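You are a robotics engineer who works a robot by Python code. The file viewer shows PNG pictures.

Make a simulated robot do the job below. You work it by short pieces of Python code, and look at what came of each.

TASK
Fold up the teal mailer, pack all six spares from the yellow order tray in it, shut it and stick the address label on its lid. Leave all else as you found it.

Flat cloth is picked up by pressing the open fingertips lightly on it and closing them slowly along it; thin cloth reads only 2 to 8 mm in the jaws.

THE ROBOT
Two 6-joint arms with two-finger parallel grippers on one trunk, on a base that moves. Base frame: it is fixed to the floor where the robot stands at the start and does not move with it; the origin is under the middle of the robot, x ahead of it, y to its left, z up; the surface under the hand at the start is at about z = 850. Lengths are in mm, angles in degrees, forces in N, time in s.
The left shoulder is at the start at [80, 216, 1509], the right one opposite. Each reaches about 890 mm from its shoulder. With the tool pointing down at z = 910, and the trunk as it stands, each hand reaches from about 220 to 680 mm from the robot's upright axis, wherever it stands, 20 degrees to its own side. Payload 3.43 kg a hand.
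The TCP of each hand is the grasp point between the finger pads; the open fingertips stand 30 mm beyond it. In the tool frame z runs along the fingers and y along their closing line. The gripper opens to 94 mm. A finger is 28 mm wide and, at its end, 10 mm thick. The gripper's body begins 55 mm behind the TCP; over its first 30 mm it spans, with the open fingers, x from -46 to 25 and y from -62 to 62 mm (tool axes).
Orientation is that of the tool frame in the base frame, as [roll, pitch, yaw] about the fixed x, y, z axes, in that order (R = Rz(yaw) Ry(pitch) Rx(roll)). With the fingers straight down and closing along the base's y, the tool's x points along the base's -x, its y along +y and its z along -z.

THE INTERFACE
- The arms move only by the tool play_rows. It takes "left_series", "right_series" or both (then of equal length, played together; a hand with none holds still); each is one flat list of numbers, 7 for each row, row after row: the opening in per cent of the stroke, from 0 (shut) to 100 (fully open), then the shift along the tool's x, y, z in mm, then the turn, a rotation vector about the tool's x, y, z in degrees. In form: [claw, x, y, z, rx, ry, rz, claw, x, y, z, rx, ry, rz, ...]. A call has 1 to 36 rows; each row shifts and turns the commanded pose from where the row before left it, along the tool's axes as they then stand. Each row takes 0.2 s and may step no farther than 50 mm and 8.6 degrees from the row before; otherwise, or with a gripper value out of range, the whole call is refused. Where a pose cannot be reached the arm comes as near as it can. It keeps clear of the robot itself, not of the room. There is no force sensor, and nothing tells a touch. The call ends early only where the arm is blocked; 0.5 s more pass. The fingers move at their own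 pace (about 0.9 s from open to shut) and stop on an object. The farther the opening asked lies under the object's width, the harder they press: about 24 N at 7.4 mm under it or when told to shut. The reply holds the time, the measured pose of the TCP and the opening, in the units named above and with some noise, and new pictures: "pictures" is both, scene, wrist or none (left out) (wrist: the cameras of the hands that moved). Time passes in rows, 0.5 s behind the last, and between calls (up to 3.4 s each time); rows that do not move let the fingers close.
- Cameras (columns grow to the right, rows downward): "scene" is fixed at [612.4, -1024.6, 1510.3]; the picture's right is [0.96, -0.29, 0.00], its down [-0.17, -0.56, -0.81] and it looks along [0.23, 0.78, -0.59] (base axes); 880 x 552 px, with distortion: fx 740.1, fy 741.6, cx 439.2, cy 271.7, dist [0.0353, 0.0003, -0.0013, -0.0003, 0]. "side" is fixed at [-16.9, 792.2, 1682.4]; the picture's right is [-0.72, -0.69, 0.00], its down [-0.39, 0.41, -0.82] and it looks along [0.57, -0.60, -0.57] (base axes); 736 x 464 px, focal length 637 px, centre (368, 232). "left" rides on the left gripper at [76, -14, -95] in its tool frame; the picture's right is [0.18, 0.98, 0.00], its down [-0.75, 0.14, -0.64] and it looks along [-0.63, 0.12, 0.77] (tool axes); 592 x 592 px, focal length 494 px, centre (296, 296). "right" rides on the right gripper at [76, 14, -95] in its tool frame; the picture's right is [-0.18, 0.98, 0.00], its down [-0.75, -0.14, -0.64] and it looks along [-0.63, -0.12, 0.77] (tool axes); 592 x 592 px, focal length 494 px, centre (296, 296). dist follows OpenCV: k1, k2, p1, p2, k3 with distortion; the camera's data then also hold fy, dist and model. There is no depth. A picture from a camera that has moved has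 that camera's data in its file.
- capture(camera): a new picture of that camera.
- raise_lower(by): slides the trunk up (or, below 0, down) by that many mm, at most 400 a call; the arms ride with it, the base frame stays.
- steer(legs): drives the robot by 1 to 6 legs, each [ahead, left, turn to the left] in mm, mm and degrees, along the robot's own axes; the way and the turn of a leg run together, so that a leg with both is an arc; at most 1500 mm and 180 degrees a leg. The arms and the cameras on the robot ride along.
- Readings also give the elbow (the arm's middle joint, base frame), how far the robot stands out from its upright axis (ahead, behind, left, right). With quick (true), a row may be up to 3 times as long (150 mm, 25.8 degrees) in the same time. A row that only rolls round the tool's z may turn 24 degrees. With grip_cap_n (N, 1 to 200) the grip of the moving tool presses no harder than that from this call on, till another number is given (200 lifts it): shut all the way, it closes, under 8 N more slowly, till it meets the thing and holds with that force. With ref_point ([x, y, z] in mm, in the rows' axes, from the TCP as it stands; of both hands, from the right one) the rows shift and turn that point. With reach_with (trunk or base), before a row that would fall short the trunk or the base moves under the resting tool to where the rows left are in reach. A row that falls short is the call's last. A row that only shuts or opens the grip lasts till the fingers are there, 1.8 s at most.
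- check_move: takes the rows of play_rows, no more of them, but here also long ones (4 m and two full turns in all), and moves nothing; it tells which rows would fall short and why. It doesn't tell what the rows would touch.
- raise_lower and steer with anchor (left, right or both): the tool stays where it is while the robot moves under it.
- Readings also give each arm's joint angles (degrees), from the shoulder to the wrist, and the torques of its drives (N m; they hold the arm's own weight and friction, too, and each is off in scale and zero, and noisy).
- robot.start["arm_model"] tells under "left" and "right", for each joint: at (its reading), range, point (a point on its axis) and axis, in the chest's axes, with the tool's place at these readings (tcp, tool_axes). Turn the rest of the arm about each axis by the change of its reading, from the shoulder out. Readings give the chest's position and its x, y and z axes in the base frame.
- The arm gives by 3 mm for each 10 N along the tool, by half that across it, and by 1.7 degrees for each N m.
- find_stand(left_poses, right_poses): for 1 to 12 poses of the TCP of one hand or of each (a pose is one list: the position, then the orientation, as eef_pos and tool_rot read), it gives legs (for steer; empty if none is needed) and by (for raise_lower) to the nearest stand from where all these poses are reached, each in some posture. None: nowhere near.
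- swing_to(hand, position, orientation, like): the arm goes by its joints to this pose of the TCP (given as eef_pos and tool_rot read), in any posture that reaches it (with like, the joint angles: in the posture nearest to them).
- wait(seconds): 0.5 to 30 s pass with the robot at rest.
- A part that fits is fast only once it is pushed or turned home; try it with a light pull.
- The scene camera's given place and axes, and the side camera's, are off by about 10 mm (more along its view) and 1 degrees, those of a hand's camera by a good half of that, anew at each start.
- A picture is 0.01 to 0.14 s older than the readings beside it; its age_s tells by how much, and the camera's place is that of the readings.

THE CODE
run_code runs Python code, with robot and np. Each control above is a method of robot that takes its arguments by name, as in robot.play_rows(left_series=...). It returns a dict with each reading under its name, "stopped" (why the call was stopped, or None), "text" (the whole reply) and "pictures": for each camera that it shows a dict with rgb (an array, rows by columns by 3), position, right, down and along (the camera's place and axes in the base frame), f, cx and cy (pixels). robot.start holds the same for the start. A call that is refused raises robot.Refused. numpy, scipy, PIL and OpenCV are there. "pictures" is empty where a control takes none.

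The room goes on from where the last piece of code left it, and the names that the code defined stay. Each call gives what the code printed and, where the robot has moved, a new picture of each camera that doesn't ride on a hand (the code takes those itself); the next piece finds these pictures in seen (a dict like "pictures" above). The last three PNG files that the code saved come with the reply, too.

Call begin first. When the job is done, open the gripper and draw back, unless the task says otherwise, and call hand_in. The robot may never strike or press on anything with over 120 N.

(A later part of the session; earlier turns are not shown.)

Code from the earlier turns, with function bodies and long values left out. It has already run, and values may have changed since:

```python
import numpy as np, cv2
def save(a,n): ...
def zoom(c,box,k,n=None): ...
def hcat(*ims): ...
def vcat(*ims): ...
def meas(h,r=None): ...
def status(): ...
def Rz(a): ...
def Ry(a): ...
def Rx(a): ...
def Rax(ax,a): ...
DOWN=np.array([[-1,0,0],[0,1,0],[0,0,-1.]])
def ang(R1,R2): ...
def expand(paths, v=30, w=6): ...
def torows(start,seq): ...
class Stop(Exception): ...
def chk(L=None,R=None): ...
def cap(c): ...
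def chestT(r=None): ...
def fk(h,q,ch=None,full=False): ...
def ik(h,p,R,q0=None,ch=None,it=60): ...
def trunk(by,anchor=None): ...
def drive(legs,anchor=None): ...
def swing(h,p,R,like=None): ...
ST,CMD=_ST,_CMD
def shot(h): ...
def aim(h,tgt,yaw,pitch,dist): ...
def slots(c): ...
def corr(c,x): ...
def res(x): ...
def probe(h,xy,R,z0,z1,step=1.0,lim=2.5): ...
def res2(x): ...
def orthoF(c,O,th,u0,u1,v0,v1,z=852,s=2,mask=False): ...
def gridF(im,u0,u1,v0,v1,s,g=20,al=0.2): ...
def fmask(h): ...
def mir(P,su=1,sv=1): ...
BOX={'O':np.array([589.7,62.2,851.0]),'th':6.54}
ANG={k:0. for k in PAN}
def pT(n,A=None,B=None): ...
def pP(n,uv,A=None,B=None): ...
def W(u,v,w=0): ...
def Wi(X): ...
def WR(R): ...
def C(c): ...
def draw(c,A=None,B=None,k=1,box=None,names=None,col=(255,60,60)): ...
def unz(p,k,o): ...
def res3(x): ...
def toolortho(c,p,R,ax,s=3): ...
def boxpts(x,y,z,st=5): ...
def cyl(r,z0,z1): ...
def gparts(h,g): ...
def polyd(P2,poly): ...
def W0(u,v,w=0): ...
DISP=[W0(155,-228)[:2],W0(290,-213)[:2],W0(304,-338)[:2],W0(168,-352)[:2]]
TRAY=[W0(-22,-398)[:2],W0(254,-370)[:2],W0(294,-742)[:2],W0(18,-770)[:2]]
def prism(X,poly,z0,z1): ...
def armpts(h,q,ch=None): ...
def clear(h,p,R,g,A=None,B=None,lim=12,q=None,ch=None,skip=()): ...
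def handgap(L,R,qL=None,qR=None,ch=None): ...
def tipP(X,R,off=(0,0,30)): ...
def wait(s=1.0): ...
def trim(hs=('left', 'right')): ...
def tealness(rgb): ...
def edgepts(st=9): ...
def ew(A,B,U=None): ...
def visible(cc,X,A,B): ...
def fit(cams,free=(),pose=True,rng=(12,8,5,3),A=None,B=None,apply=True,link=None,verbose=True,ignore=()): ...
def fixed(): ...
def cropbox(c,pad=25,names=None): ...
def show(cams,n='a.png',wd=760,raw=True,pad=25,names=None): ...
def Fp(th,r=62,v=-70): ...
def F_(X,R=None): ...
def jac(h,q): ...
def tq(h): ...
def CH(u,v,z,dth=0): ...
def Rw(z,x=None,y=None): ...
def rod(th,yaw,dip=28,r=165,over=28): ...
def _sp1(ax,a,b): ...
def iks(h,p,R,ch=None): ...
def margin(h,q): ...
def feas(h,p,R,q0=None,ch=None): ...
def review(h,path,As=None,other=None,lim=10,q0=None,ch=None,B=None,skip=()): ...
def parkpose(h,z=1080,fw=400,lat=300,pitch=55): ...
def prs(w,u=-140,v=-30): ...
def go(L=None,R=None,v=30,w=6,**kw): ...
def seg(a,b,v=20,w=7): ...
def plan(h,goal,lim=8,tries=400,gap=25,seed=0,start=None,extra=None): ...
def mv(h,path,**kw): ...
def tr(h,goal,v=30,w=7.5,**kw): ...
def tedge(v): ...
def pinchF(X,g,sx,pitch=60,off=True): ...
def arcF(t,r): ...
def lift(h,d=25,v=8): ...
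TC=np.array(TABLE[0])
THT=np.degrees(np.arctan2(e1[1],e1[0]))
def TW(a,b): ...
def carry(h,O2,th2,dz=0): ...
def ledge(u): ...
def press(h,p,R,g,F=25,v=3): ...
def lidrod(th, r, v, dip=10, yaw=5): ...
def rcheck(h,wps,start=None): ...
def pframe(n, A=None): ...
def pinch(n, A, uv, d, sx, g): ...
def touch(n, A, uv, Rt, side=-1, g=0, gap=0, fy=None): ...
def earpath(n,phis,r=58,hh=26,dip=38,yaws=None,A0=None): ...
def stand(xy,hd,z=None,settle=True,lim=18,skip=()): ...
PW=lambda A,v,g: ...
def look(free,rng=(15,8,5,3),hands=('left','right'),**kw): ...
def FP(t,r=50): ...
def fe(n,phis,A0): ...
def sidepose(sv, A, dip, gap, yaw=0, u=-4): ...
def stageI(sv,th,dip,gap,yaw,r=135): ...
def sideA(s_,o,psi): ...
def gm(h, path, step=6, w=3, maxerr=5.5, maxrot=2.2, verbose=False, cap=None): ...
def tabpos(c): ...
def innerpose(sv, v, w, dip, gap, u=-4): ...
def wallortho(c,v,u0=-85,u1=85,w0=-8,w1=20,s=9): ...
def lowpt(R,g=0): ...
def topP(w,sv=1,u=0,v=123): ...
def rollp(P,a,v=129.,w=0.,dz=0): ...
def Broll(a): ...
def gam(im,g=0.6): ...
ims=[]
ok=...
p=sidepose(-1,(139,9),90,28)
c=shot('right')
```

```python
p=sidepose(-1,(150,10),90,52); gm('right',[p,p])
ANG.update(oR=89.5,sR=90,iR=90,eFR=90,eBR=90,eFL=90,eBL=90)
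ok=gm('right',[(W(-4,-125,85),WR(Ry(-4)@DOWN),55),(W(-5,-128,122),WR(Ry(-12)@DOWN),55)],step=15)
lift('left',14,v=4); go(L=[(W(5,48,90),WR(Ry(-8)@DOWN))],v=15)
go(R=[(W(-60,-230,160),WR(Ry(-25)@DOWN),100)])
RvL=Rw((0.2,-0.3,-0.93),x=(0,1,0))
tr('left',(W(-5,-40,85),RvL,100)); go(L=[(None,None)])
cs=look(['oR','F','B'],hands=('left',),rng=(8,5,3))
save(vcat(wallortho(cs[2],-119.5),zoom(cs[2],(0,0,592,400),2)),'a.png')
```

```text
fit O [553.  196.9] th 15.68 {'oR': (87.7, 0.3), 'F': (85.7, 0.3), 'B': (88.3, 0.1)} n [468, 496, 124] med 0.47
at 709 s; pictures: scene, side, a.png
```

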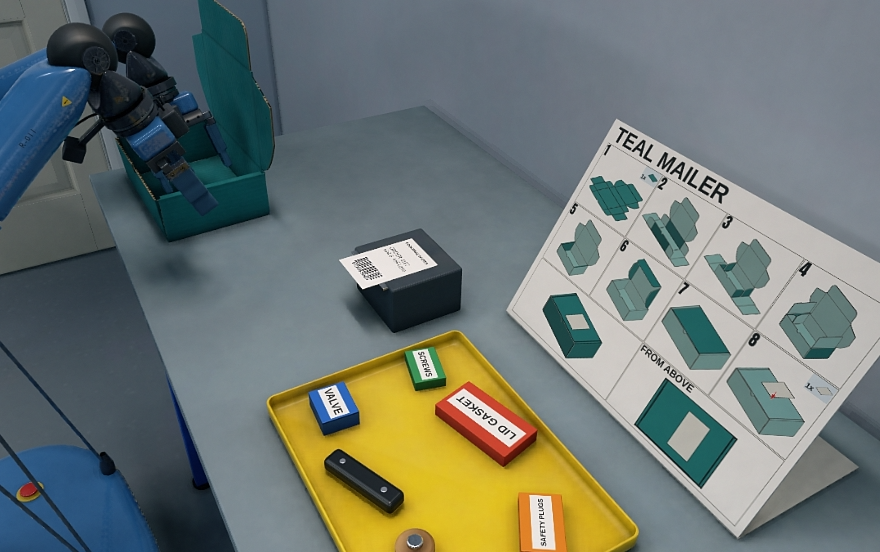

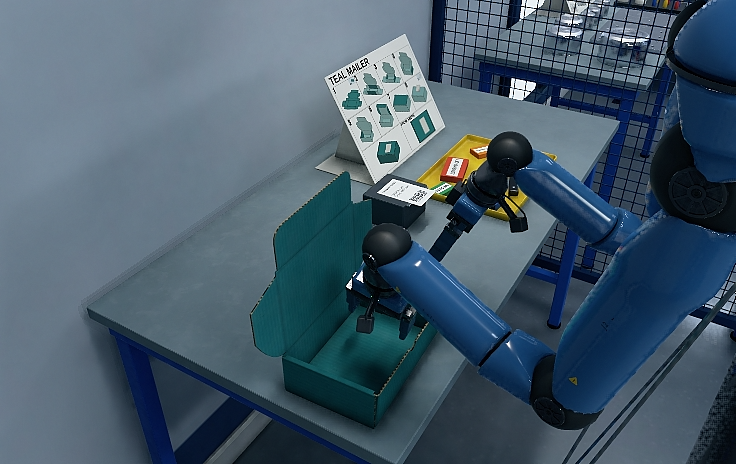

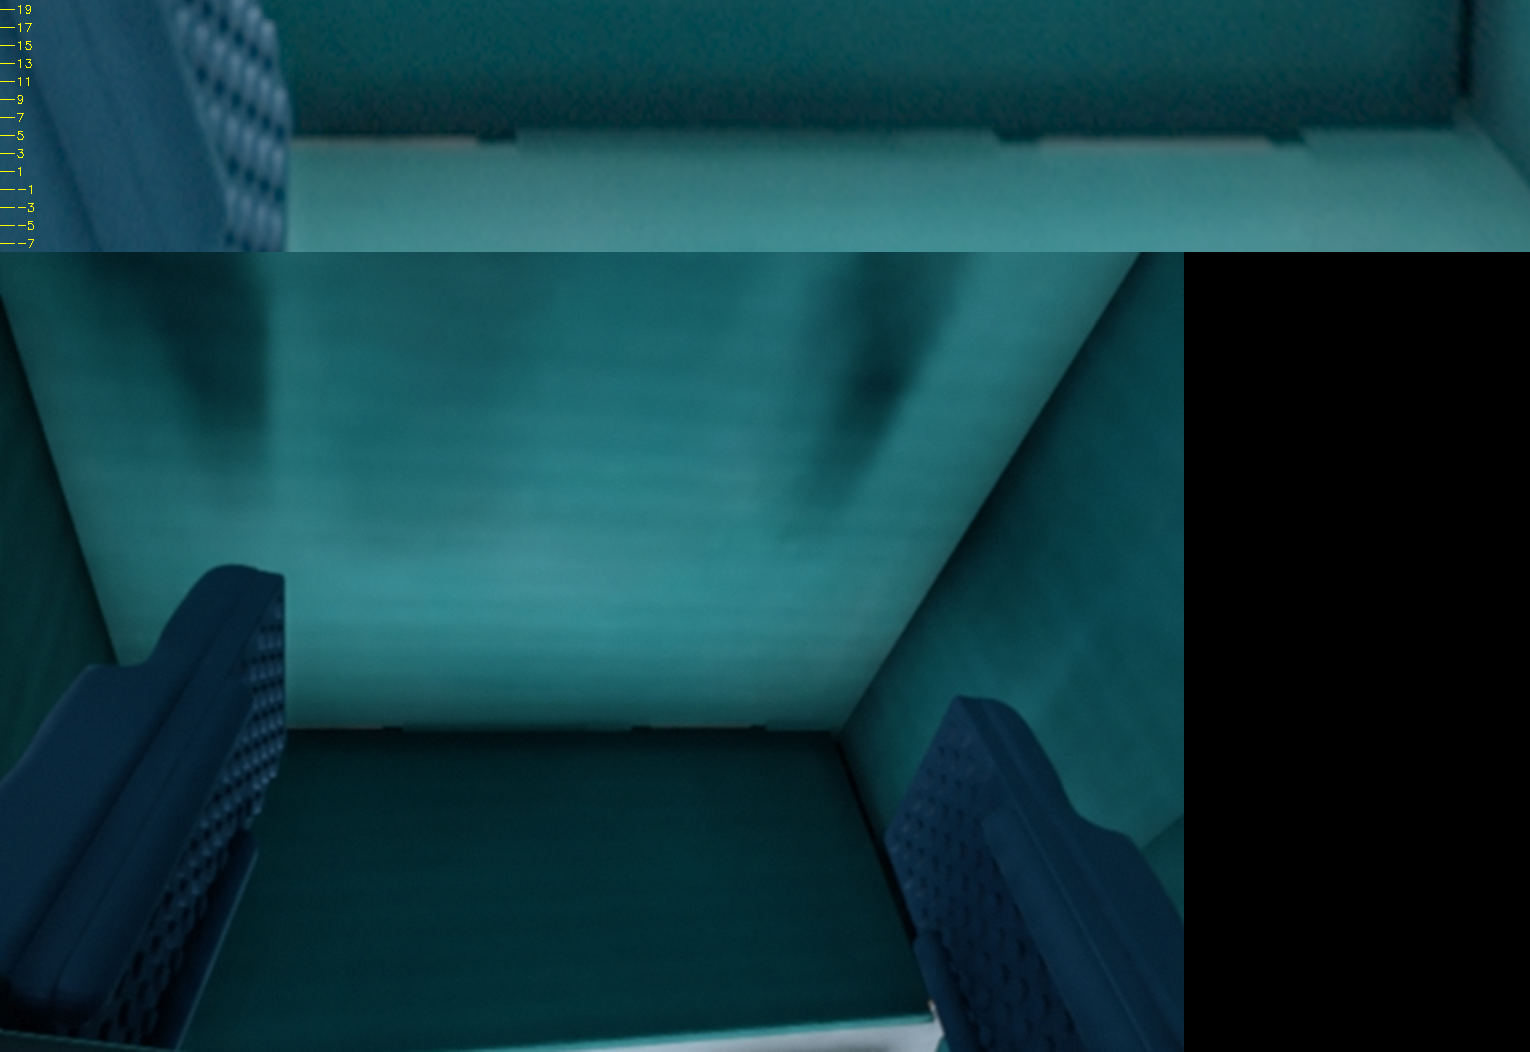

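```python
RtR=Rw((0.2,0.45,-0.87),x=(-1,0,0))
def topR(w,u=0,v=122.5): return (tipP(W(u,-v,w),RtR,lowpt(RtR)),RtR,0)
tr('right',topR(100)); go(R=[(None,None)]*2); go(R=[topR(86)],v=4)
ims=[]
for w in (83,81,79,77,75,73):
    go(R=[topR(w)],v=2); p,R=meas('right'); print(w,Wi(p+R@lowpt(RtR)),p-CMD['right'][0])
    if w in (83,79,75,73): ims.append(wallortho(shot('left'),-119.5,-70,70,-4,10))
go(R=[topR(97)],v=5); ims.append(wallortho(shot('left'),-119.5,-70,70,-4,10))
save(vcat(*ims),'a.png')
```

```text
83 [   0.6 -122.6   81. ] [ 0.5  0.2 -2. ]
81 [   1.8 -122.5   81.3] [1.6 0.5 0.3]
79 [   1.4 -122.3   79.7] [1.1 0.5 0.7]
77 [   1.3 -122.4   79.3] [1.  0.3 2.3]
75 [   0.3 -121.2   78.8] [-0.3  1.2  3.8]
73 [   1.7 -122.    77.6] [1.2 0.7 4.6]
at 717 s; pictures: scene, side, a.png
```

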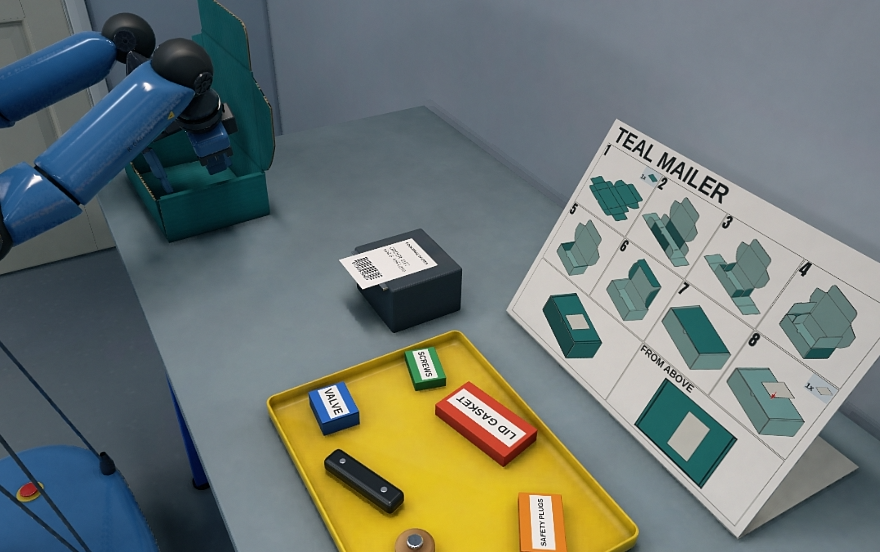

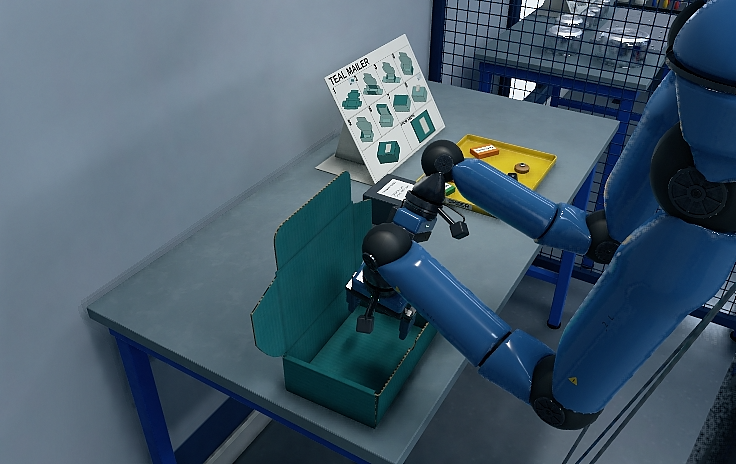

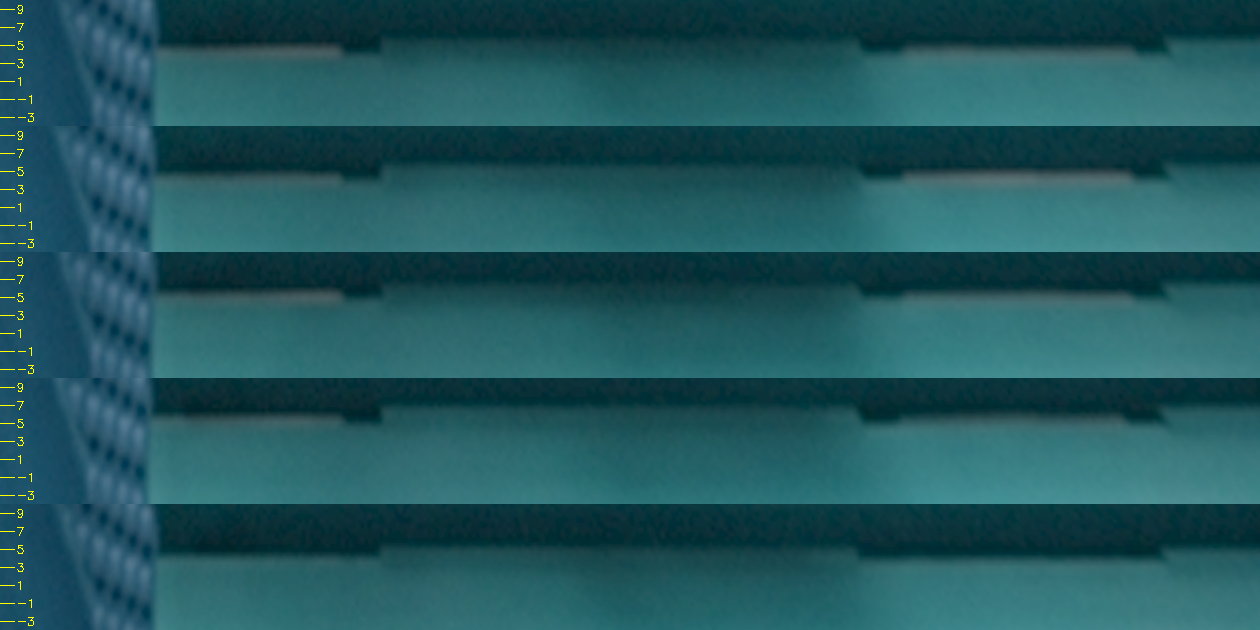

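```python
cs=look(['F','B','oR'],hands=('left',),rng=(5,3))
go(R=[topR(84,v=121)],v=4)
ims=[]
for w in (79,76,73,71):
    go(R=[topR(w,v=121)],v=2); p,R=meas('right'); print(w,Wi(p+R@lowpt(RtR)),p-CMD['right'][0])
ims.append(wallortho(shot('left'),-119.5,-70,70,-4,10))
go(R=[topR(100)],v=5); c=shot('left'); ims.append(wallortho(c,-119.5,-70,70,-4,10))
tr('right',(W(-100,-230,160),WR(Ry(-25)@DOWN),100))
go(L=[(W(-10,-10,125),None)],v=15)
tr('left',(W(-20,50,120),WR(Ry(-8)@DOWN),100)); go(L=[(None,None)])
c2=shot('left')
save(vcat(*ims,hcat(gam(zoom(c,(0,100,592,400),1)),gam(zoom(c2,(380,0,592,280),3)))),'a.png')
```

```text
fit O [552.7 195.8] th 15.67 {'F': (85.8, 0.2), 'B': (88.2, 0.1), 'oR': (90.0, 0.2)} n [399, 485, 126] med 0.46
79 [   1.4 -121.3   77.7] [ 1.3 -0.  -1.3]
76 [   1.3 -121.4   77.3] [ 1.3 -0.2  1.2]
73 [   1.3 -120.9   72.4] [ 1.   0.3 -0.6]
71 [   1.1 -120.9   70.7] [ 0.9  0.2 -0.3]
at 730 s; pictures: scene, side, a.png
```

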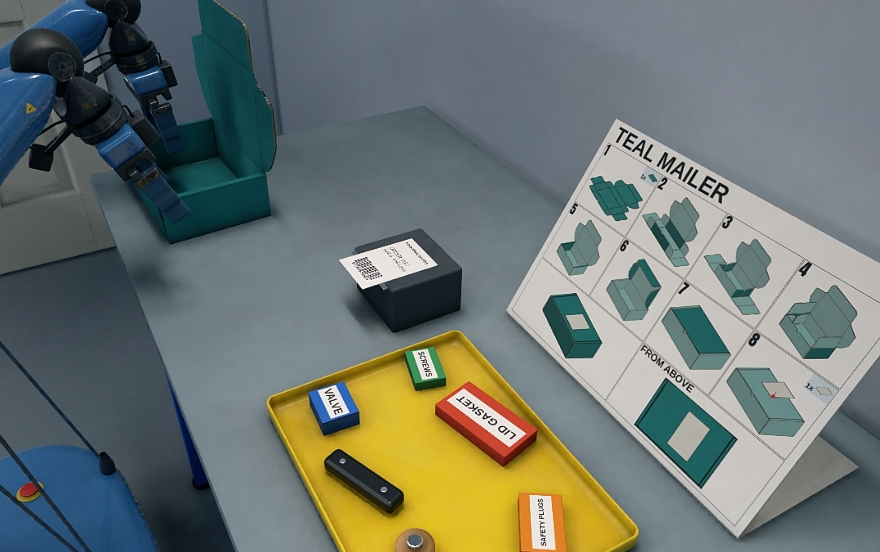

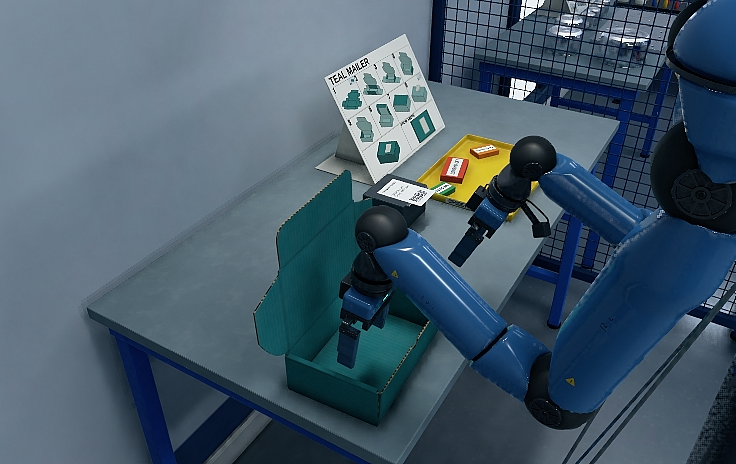

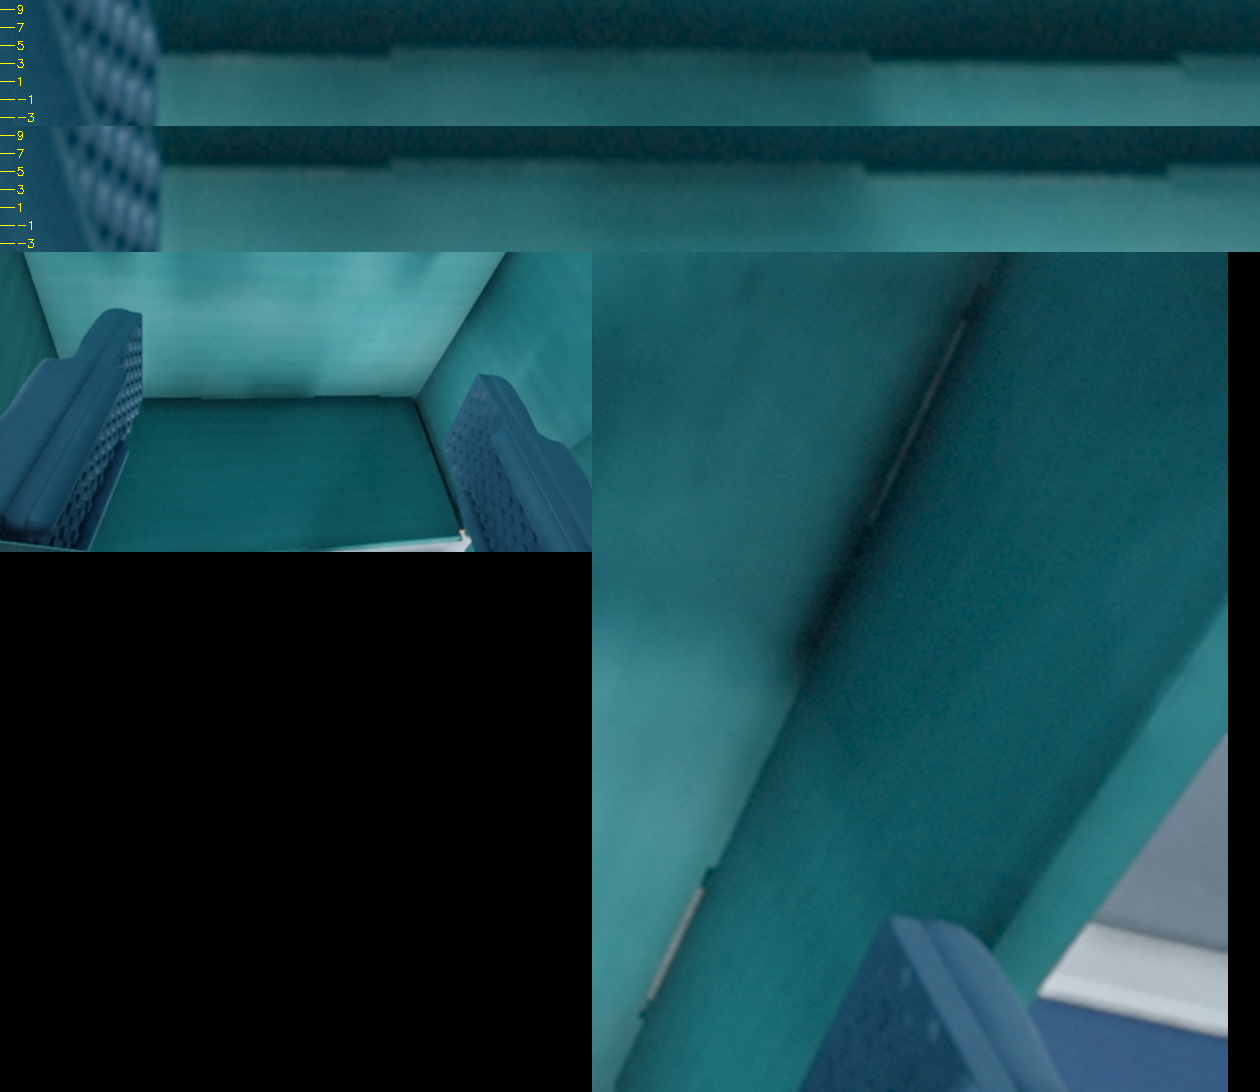

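```python
cs=look(['F','B','oR','oL'],hands=('left',),rng=(6,4,3))
Rt=Rw((0.2,-0.45,-0.87),x=(-1,0,0))
tr('left',topP(105)); go(L=[(None,None)]*2)
RvR=Rw((0.2,0.3,-0.93),x=(0,-1,0))
tr('right',(W(-5,40,85),RvR,100)); go(R=[(None,None)])
cs=look(['F','B','oR','oL'],hands=('right',),rng=(6,4,3))
ims=[wallortho(cs[2],119.5,-70,70,-4,10)]
go(L=[topP(86)],v=4)
for w in (83,81,79,77,75,73.5):
    go(L=[topP(w)],v=2); p,R=meas('left'); print(w,Wi(p+R@lowpt(Rt)),p-CMD['left'][0])
    if w in (79,73.5): ims.append(wallortho(shot('right'),119.5,-70,70,-4,10))
go(L=[topP(100)],v=5); ims.append(wallortho(shot('right'),119.5,-70,70,-4,10))
save(vcat(*ims),'a.png')
```

```text
fit O [555.  188.6] th 16.17 {'F': (84.5, 0.6), 'B': (88.5, 0.1), 'oR': (88.0, 0.5), 'oL': (87.1, 0.4)} n [490, 461, 50] med 0.47
fit O [555.5 188.2] th 16.01 {'F': (85.1, 0.2), 'B': (88.6, 0.1), 'oR': (91.9, 0.4), 'oL': (87.0, 0.3)} n [551, 430, 126] med 0.50
83 [  0.6 123.4  83.5] [0.5 0.4 0.5]
81 [  0.1 123.1  80.5] [ 0.1  0.  -0.5]
79 [  0.7 121.8  79.1] [ 1.  -1.1  0.1]
77 [  0.6 123.6  77. ] [0.4 0.7 0. ]
75 [  0.7 122.4  76.4] [ 0.7 -0.4  1.4]
73.5 [  0.1 122.6  73.3] [ 0.1 -0.4 -0.2]
at 742 s; pictures: scene, side, a.png
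```

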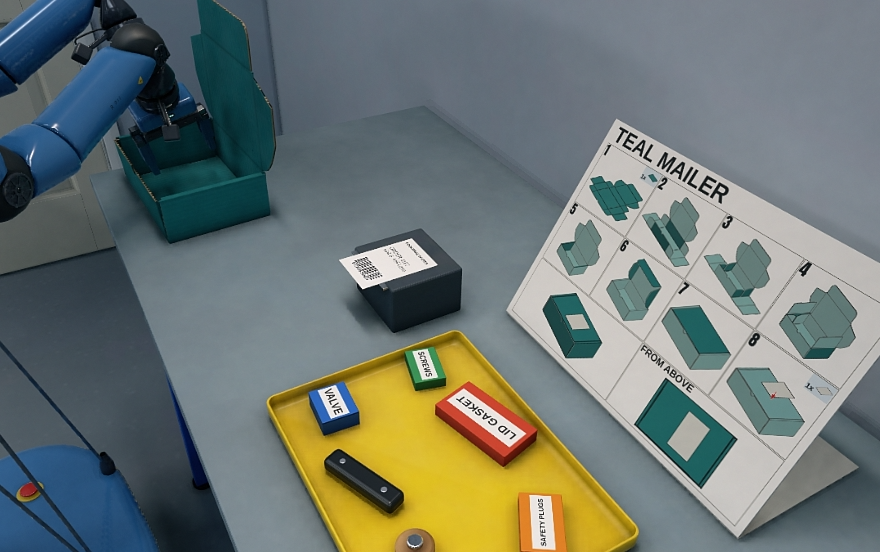

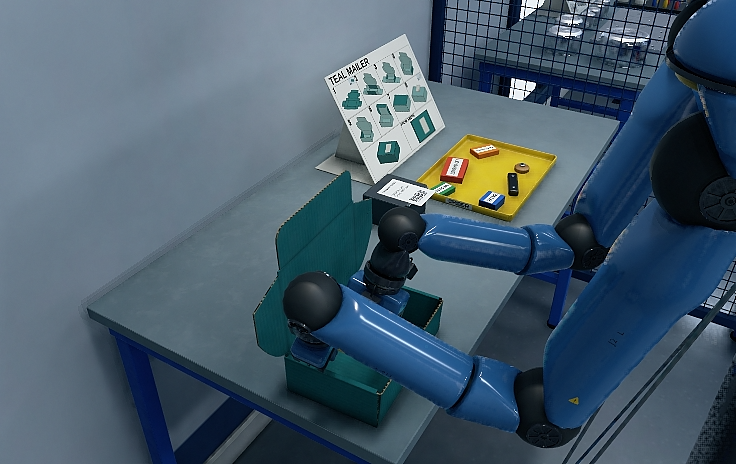

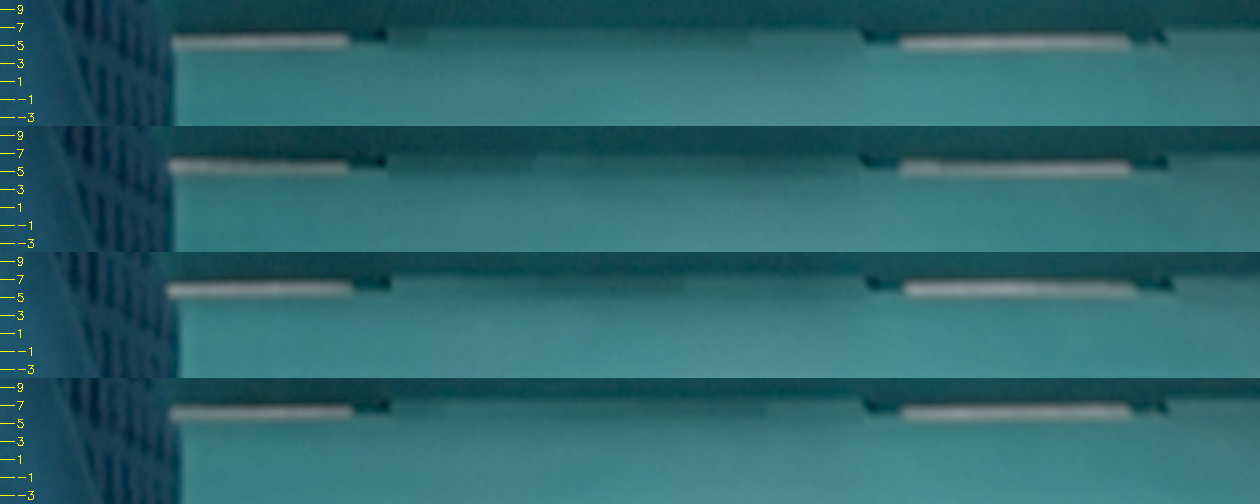

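```python
ANG.update(oL=90,oR=90)
cs=look(['F','B'],hands=('right','left'),rng=(6,4,3,2))
a=draw(cs[2],k=1.5,box=(0,0,592,400)); b=draw(cs[3],k=1.5,box=(0,0,592,400))
save(gam(hcat(a,b),.75),'a.png')
```

```text
fit O [553.7 190.4] th 15.73 {'F': (85.7, 0.2), 'B': (88.1, 0.1)} n [467, 404, 81, 63] med 0.43
at 742 s; pictures: a.png
```

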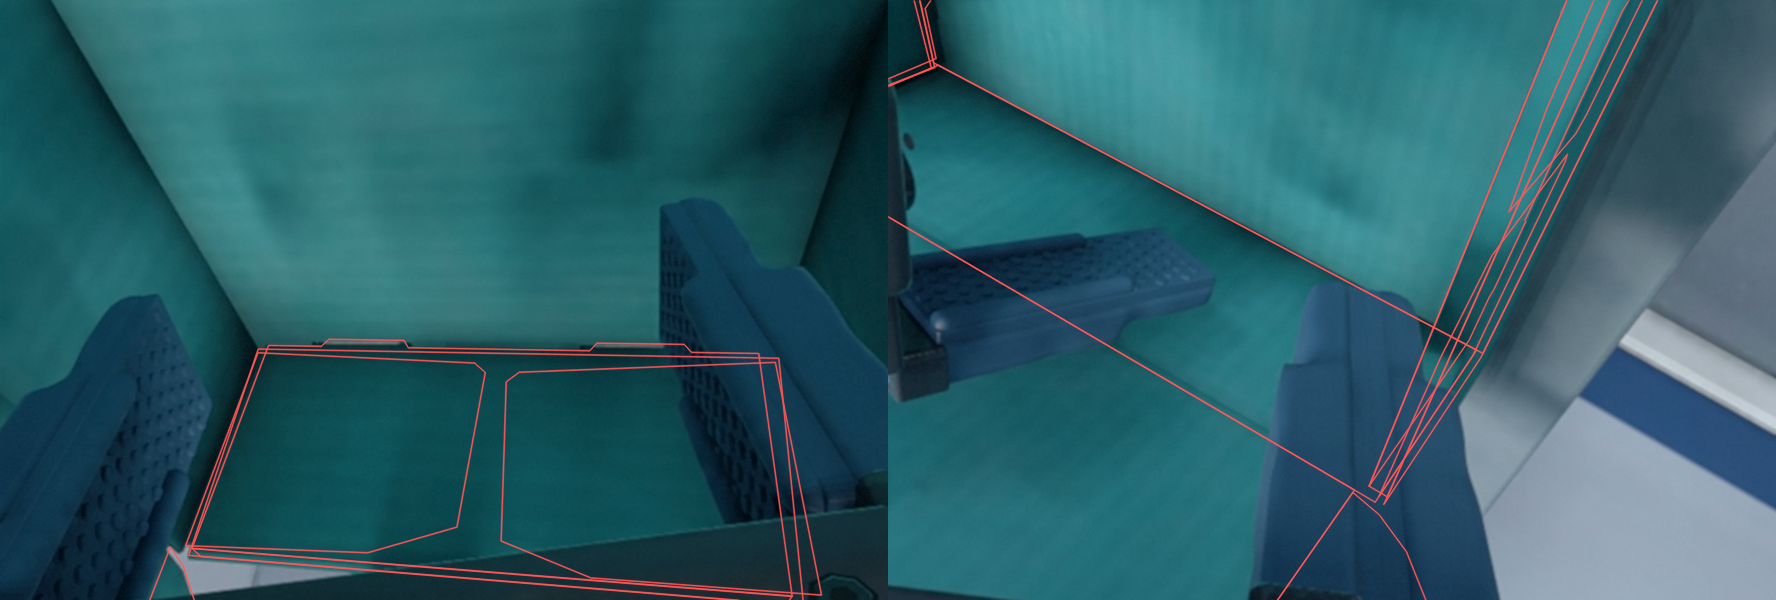

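```python
ims=[wallortho(cs[2],119.5,-70,70,-4,10)]
go(L=[topP(86,v=124.5)],v=4)
for w in (82,79,77,75,73,71.5):
    go(L=[topP(w,v=124.5)],v=2); p,R=meas('left'); print(w,Wi(p+R@lowpt(Rt)),p-CMD['left'][0])
    if w in (77,71.5): ims.append(wallortho(shot('right'),119.5,-70,70,-4,10))
go(L=[topP(100,v=124.5)],v=5); ims.append(wallortho(shot('right'),119.5,-70,70,-4,10))
save(vcat(*ims),'a.png')
```

```text
82 [  0.1 125.3  81.2] [-0.2  0.7 -0.8]
79 [ -1.1 124.6  80.1] [-1.1 -0.3  1.1]
77 [  0.1 124.2  79.2] [ 0.1 -0.3  2.2]
75 [  0.1 124.1  78.8] [ 0.1 -0.4  3.8]
73 [  0.5 124.5  78.1] [0.2 0.2 5.1]
71.5 [ -0.7 123.7  76. ] [-0.7 -0.9  4.5]
at 748 s; pictures: scene, side, a.png
```

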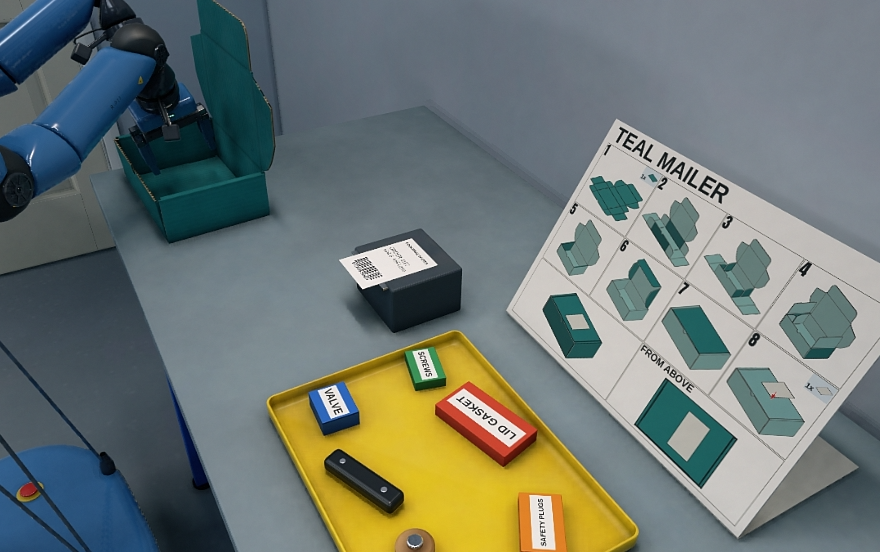

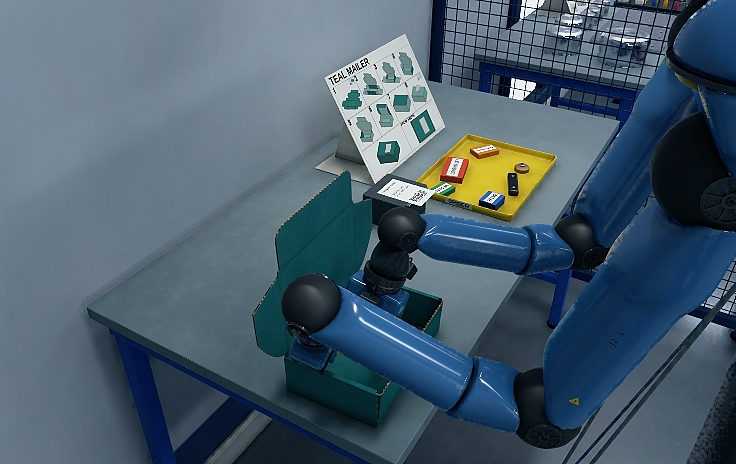

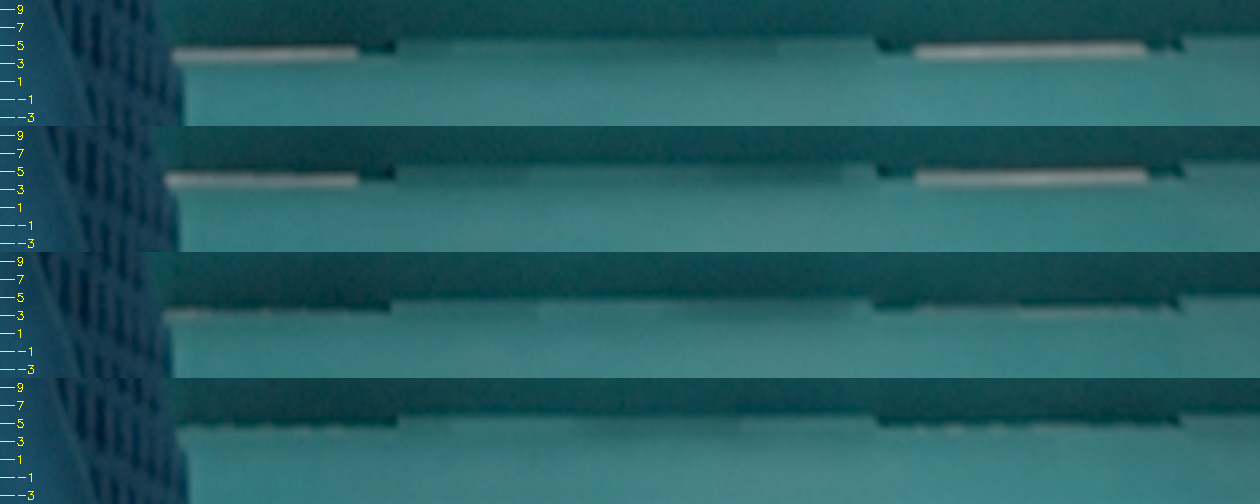

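```python
go(R=[(W(-10,20,125),None)],v=15); go(L=[(CMD['left'][0]+[0,0,20],None)],v=10)
tr('left',parkpose('left',1060,370,260,50)); tr('right',parkpose('right',1060,370,220,50))
cs=look(['F','B'],hands=(),rng=(5,3))
def Ti(X): 
    d=(np.asarray(X)[...,:2]-TC)@Rz(THT)[:2,:2]; return d*[1,-1]
print('box',Ti(BOX['O']),'tray',Ti(np.array(TRAY)),'disp',Ti(np.array(DISP)),'rob',Ti(ST['r']['chest position']))
stand(TW(-345,700),THT,1450)
```

```text
Traceback (most recent call last):
  File "code120", line 2, in <module>
    tr('left',parkpose('left',1060,370,260,50)); tr('right',parkpose('right',1060,370,220,50))
    ~~^^^^^^^^^^^^^^^^^^^^^^^^^^^^^^^^^^^^^^^^^
Stop: no plan: reach [ 16. -25.   0. 148.  15. -79. -14.]
at 750 s; pictures: scene, side
```

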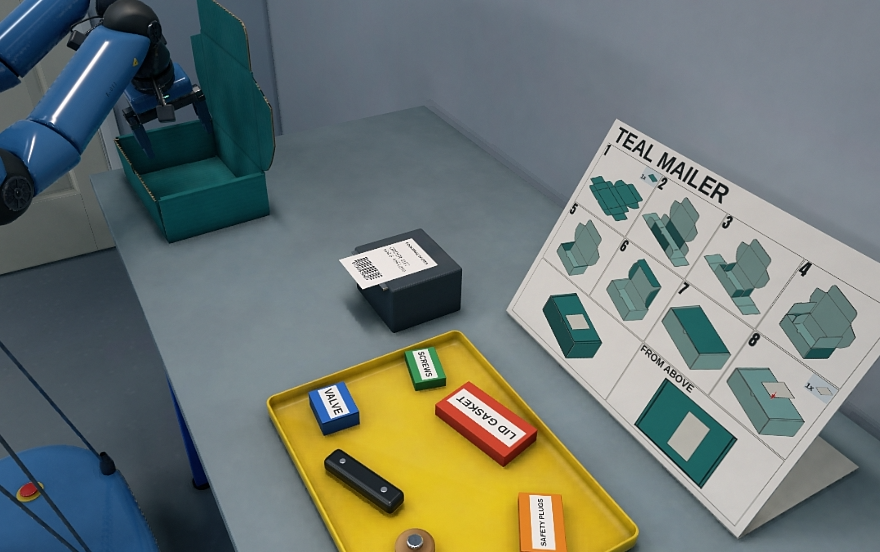

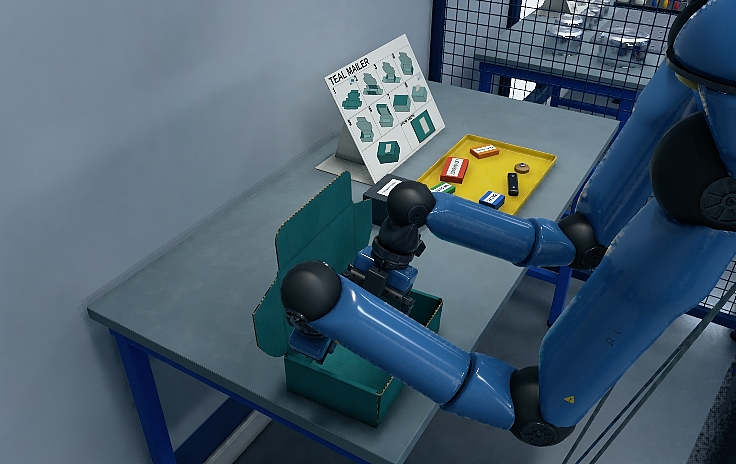

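```python
tr('left',parkpose('left',1010,400,300,40)); tr('right',parkpose('right',1010,400,230,40))
cs=look(['F','B'],hands=(),rng=(5,3))
def Ti(X): 
    d=(np.asarray(X)[...,:2]-TC)@Rz(THT)[:2,:2]; return d*[1,-1]
print('box',Ti(BOX['O']),'tray',Ti(np.array(TRAY)),'disp',Ti(np.array(DISP)),'rob',Ti(ST['r']['chest position']))
stand(TW(-345,700),THT,1480); status()
```

```text
fit O [552.6 192.9] th 15.83 {'F': (86.0, 0.4), 'B': (88.4, 0.1)} n [458, 524] med 0.51
box [149.3 162.1] tray [[  91.3  691. ]
 [ 368.7  693.3]
 [ 368.  1067.4]
 [  90.6 1065.2]] disp [[285.8 541.3]
 [421.6 541.1]
 [421.9 666.9]
 [285.2 666. ]] rob [-331.8  286.7]
trim left [ 1.2 -0.3 -0.2] [-0.  0. -0.] sd [0.5 0.5 1.1]
trim right [-0.4 -1.3 -0.4] [ 0. -0. -0.] sd [0.9 0.8 0.5]
stand [192.0, -447.8, 12.8] [195.0, -445.8, 1478.0]
left p [ 517.1  -64.2 1087.8] rpy [ 179.7   40.  -167.3] w 0.0 err [ 0.5 -0.1 -0.1] [-0. -0.  0.] q [ 24. -20.   0. 139.  15. -82. -22.]
right p [ 637.3 -581.5 1087.5] rpy [ 179.9   40.  -166.9] w 93.6 err [ 0.1 -0.8  0.2] [-0.  0.  0.] q [  5. -23.   0. 141.   3. -78.  -5.]
t 764.7 chest [195.0, -445.8, 1478.0] base [192.0, -447.8, 12.8]
at 765 s; pictures: scene, side
```

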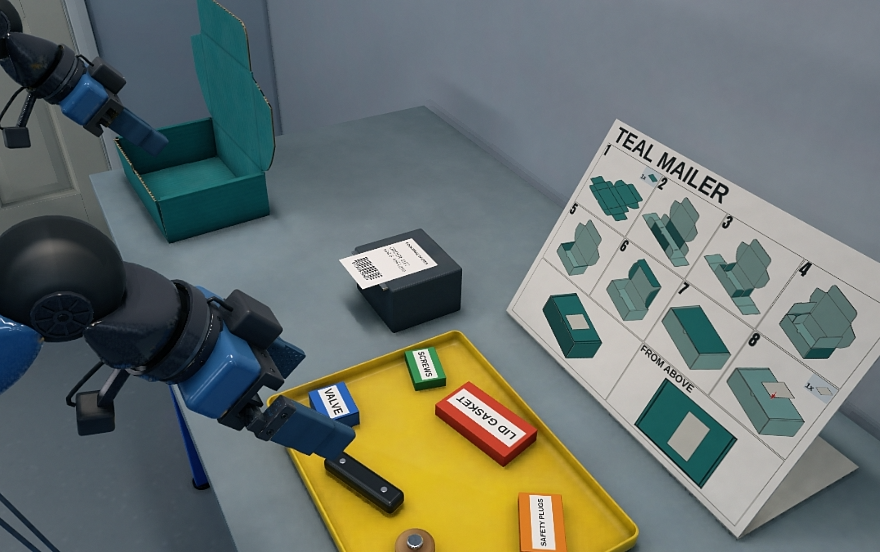

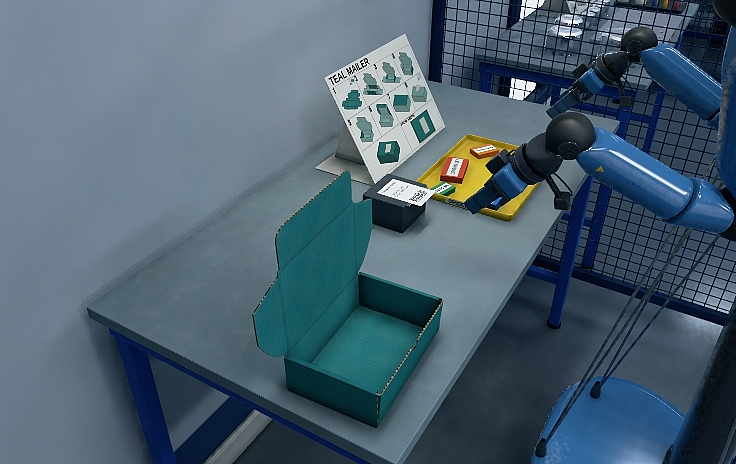

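```python
TV=[]
for (a,b,yaw,pitch,d) in [(230,880,0,18,400),(230,780,0,10,300),(230,980,0,10,300)]:
    p,R=aim('right',np.r_[TW(a,b),860],THT+yaw,pitch,d)
    print(p,feas('right',p,R))
    tr('right',(p,R,100)); go(R=[(None,None)]); TV.append(shot('right'))
save(hcat(*[c['rgb'][:450] for c in TV]),'a.png')
```

```text
[ 623.9 -500.6 1088.9] (True, array([ -14.1,   -5.8,    0. ,  134.6,   -4.7, -111.2,   11.9]))
[ 690.9 -393.  1027.1] (True, array([ -22.2,   11.2,    0. ,  103.5,   -3.9, -105.4,   21. ]))
[ 735.2 -588.1 1027.1] (True, array([   6.9,    6.9,    0. ,  109.1,    1.2, -106.1,   -6.2]))
at 770 s; pictures: scene, side, a.png
```

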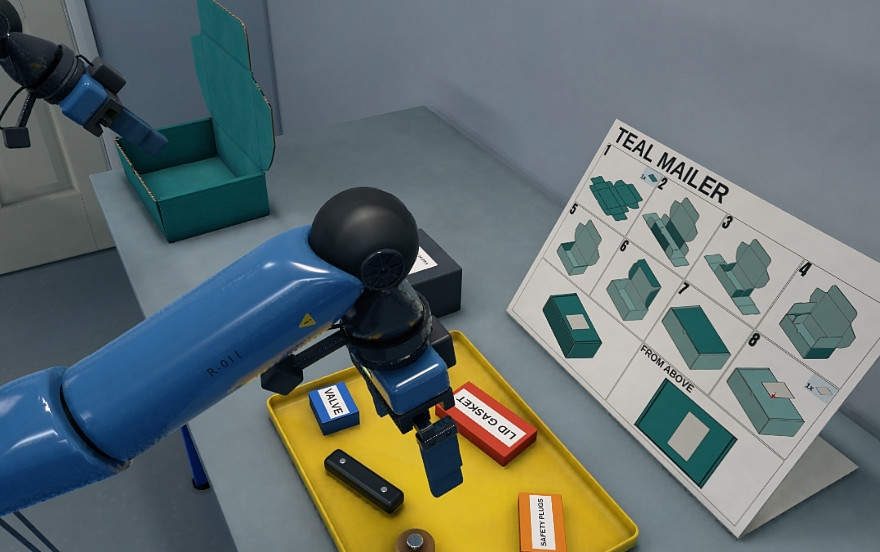

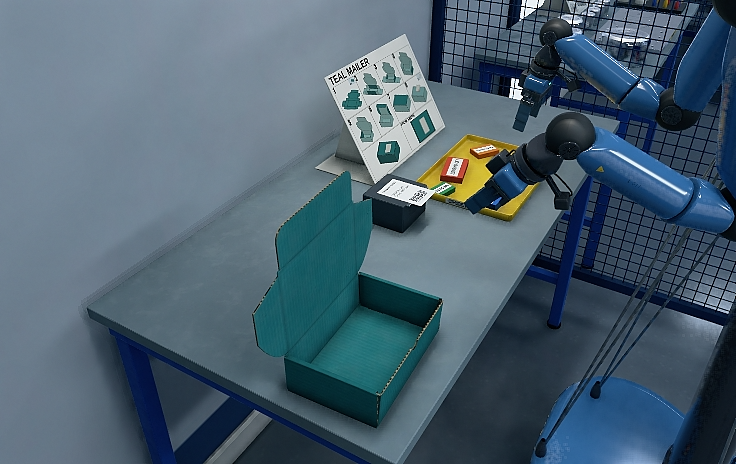

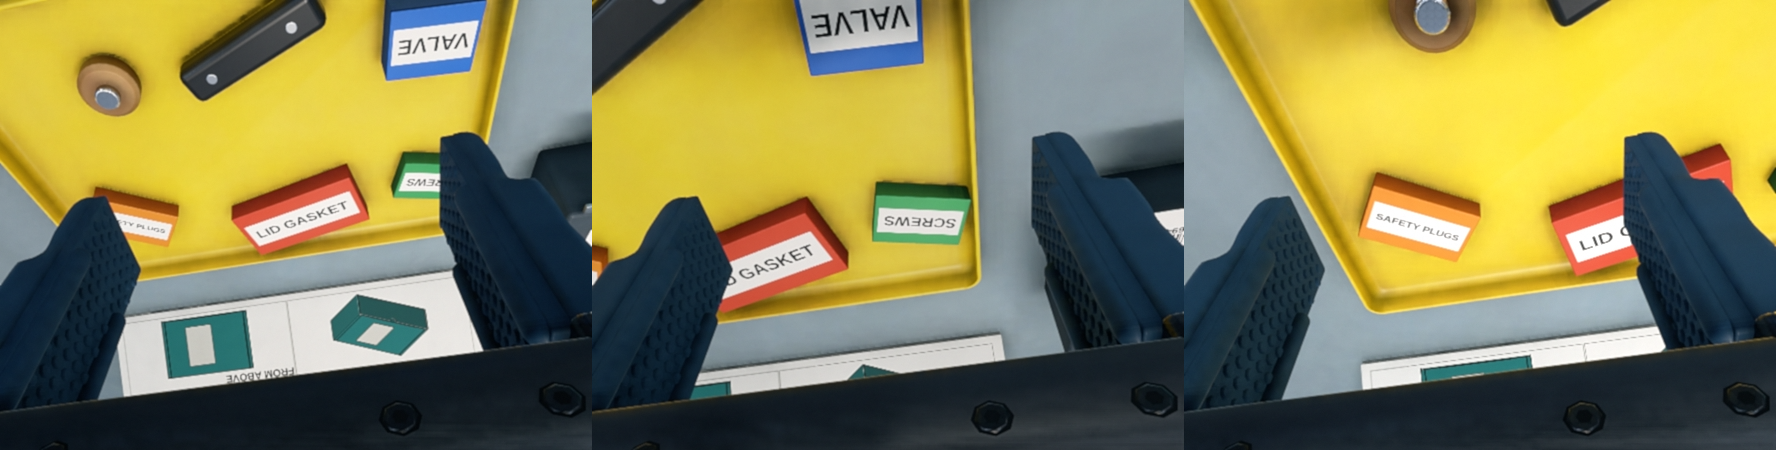

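```python
for (a,b,yaw,pitch,d) in [(150,950,0,12,300),(150,790,0,12,300)]:
    p,R=aim('right',np.r_[TW(a,b),860],THT+yaw,pitch,d)
    tr('right',(p,R,100)); go(R=[(None,None)]); TV.append(shot('right'))
save(hcat(*[c['rgb'][:450] for c in TV[3:]]),'a.png')
scT,sdT=cs[0],cs[1]
def nony(rgb):
    hsv=cv2.cvtColor(np.ascontiguousarray(rgb),cv2.COLOR_RGB2HSV).astype(int); H,S,V=hsv[...,0],hsv[...,1],hsv[...,2]
    return ~((H>=20)&(H<=33)&(S>110)&(V>70))
save(hcat(*[(nony(c['rgb'])*255).astype(np.uint8)[:450,:,None].repeat(3,2) for c in (TV[0],TV[3],scT)])[::2,::2],'b.png')
```

```text
at 774 s; pictures: scene, side, a.png, b.png
```

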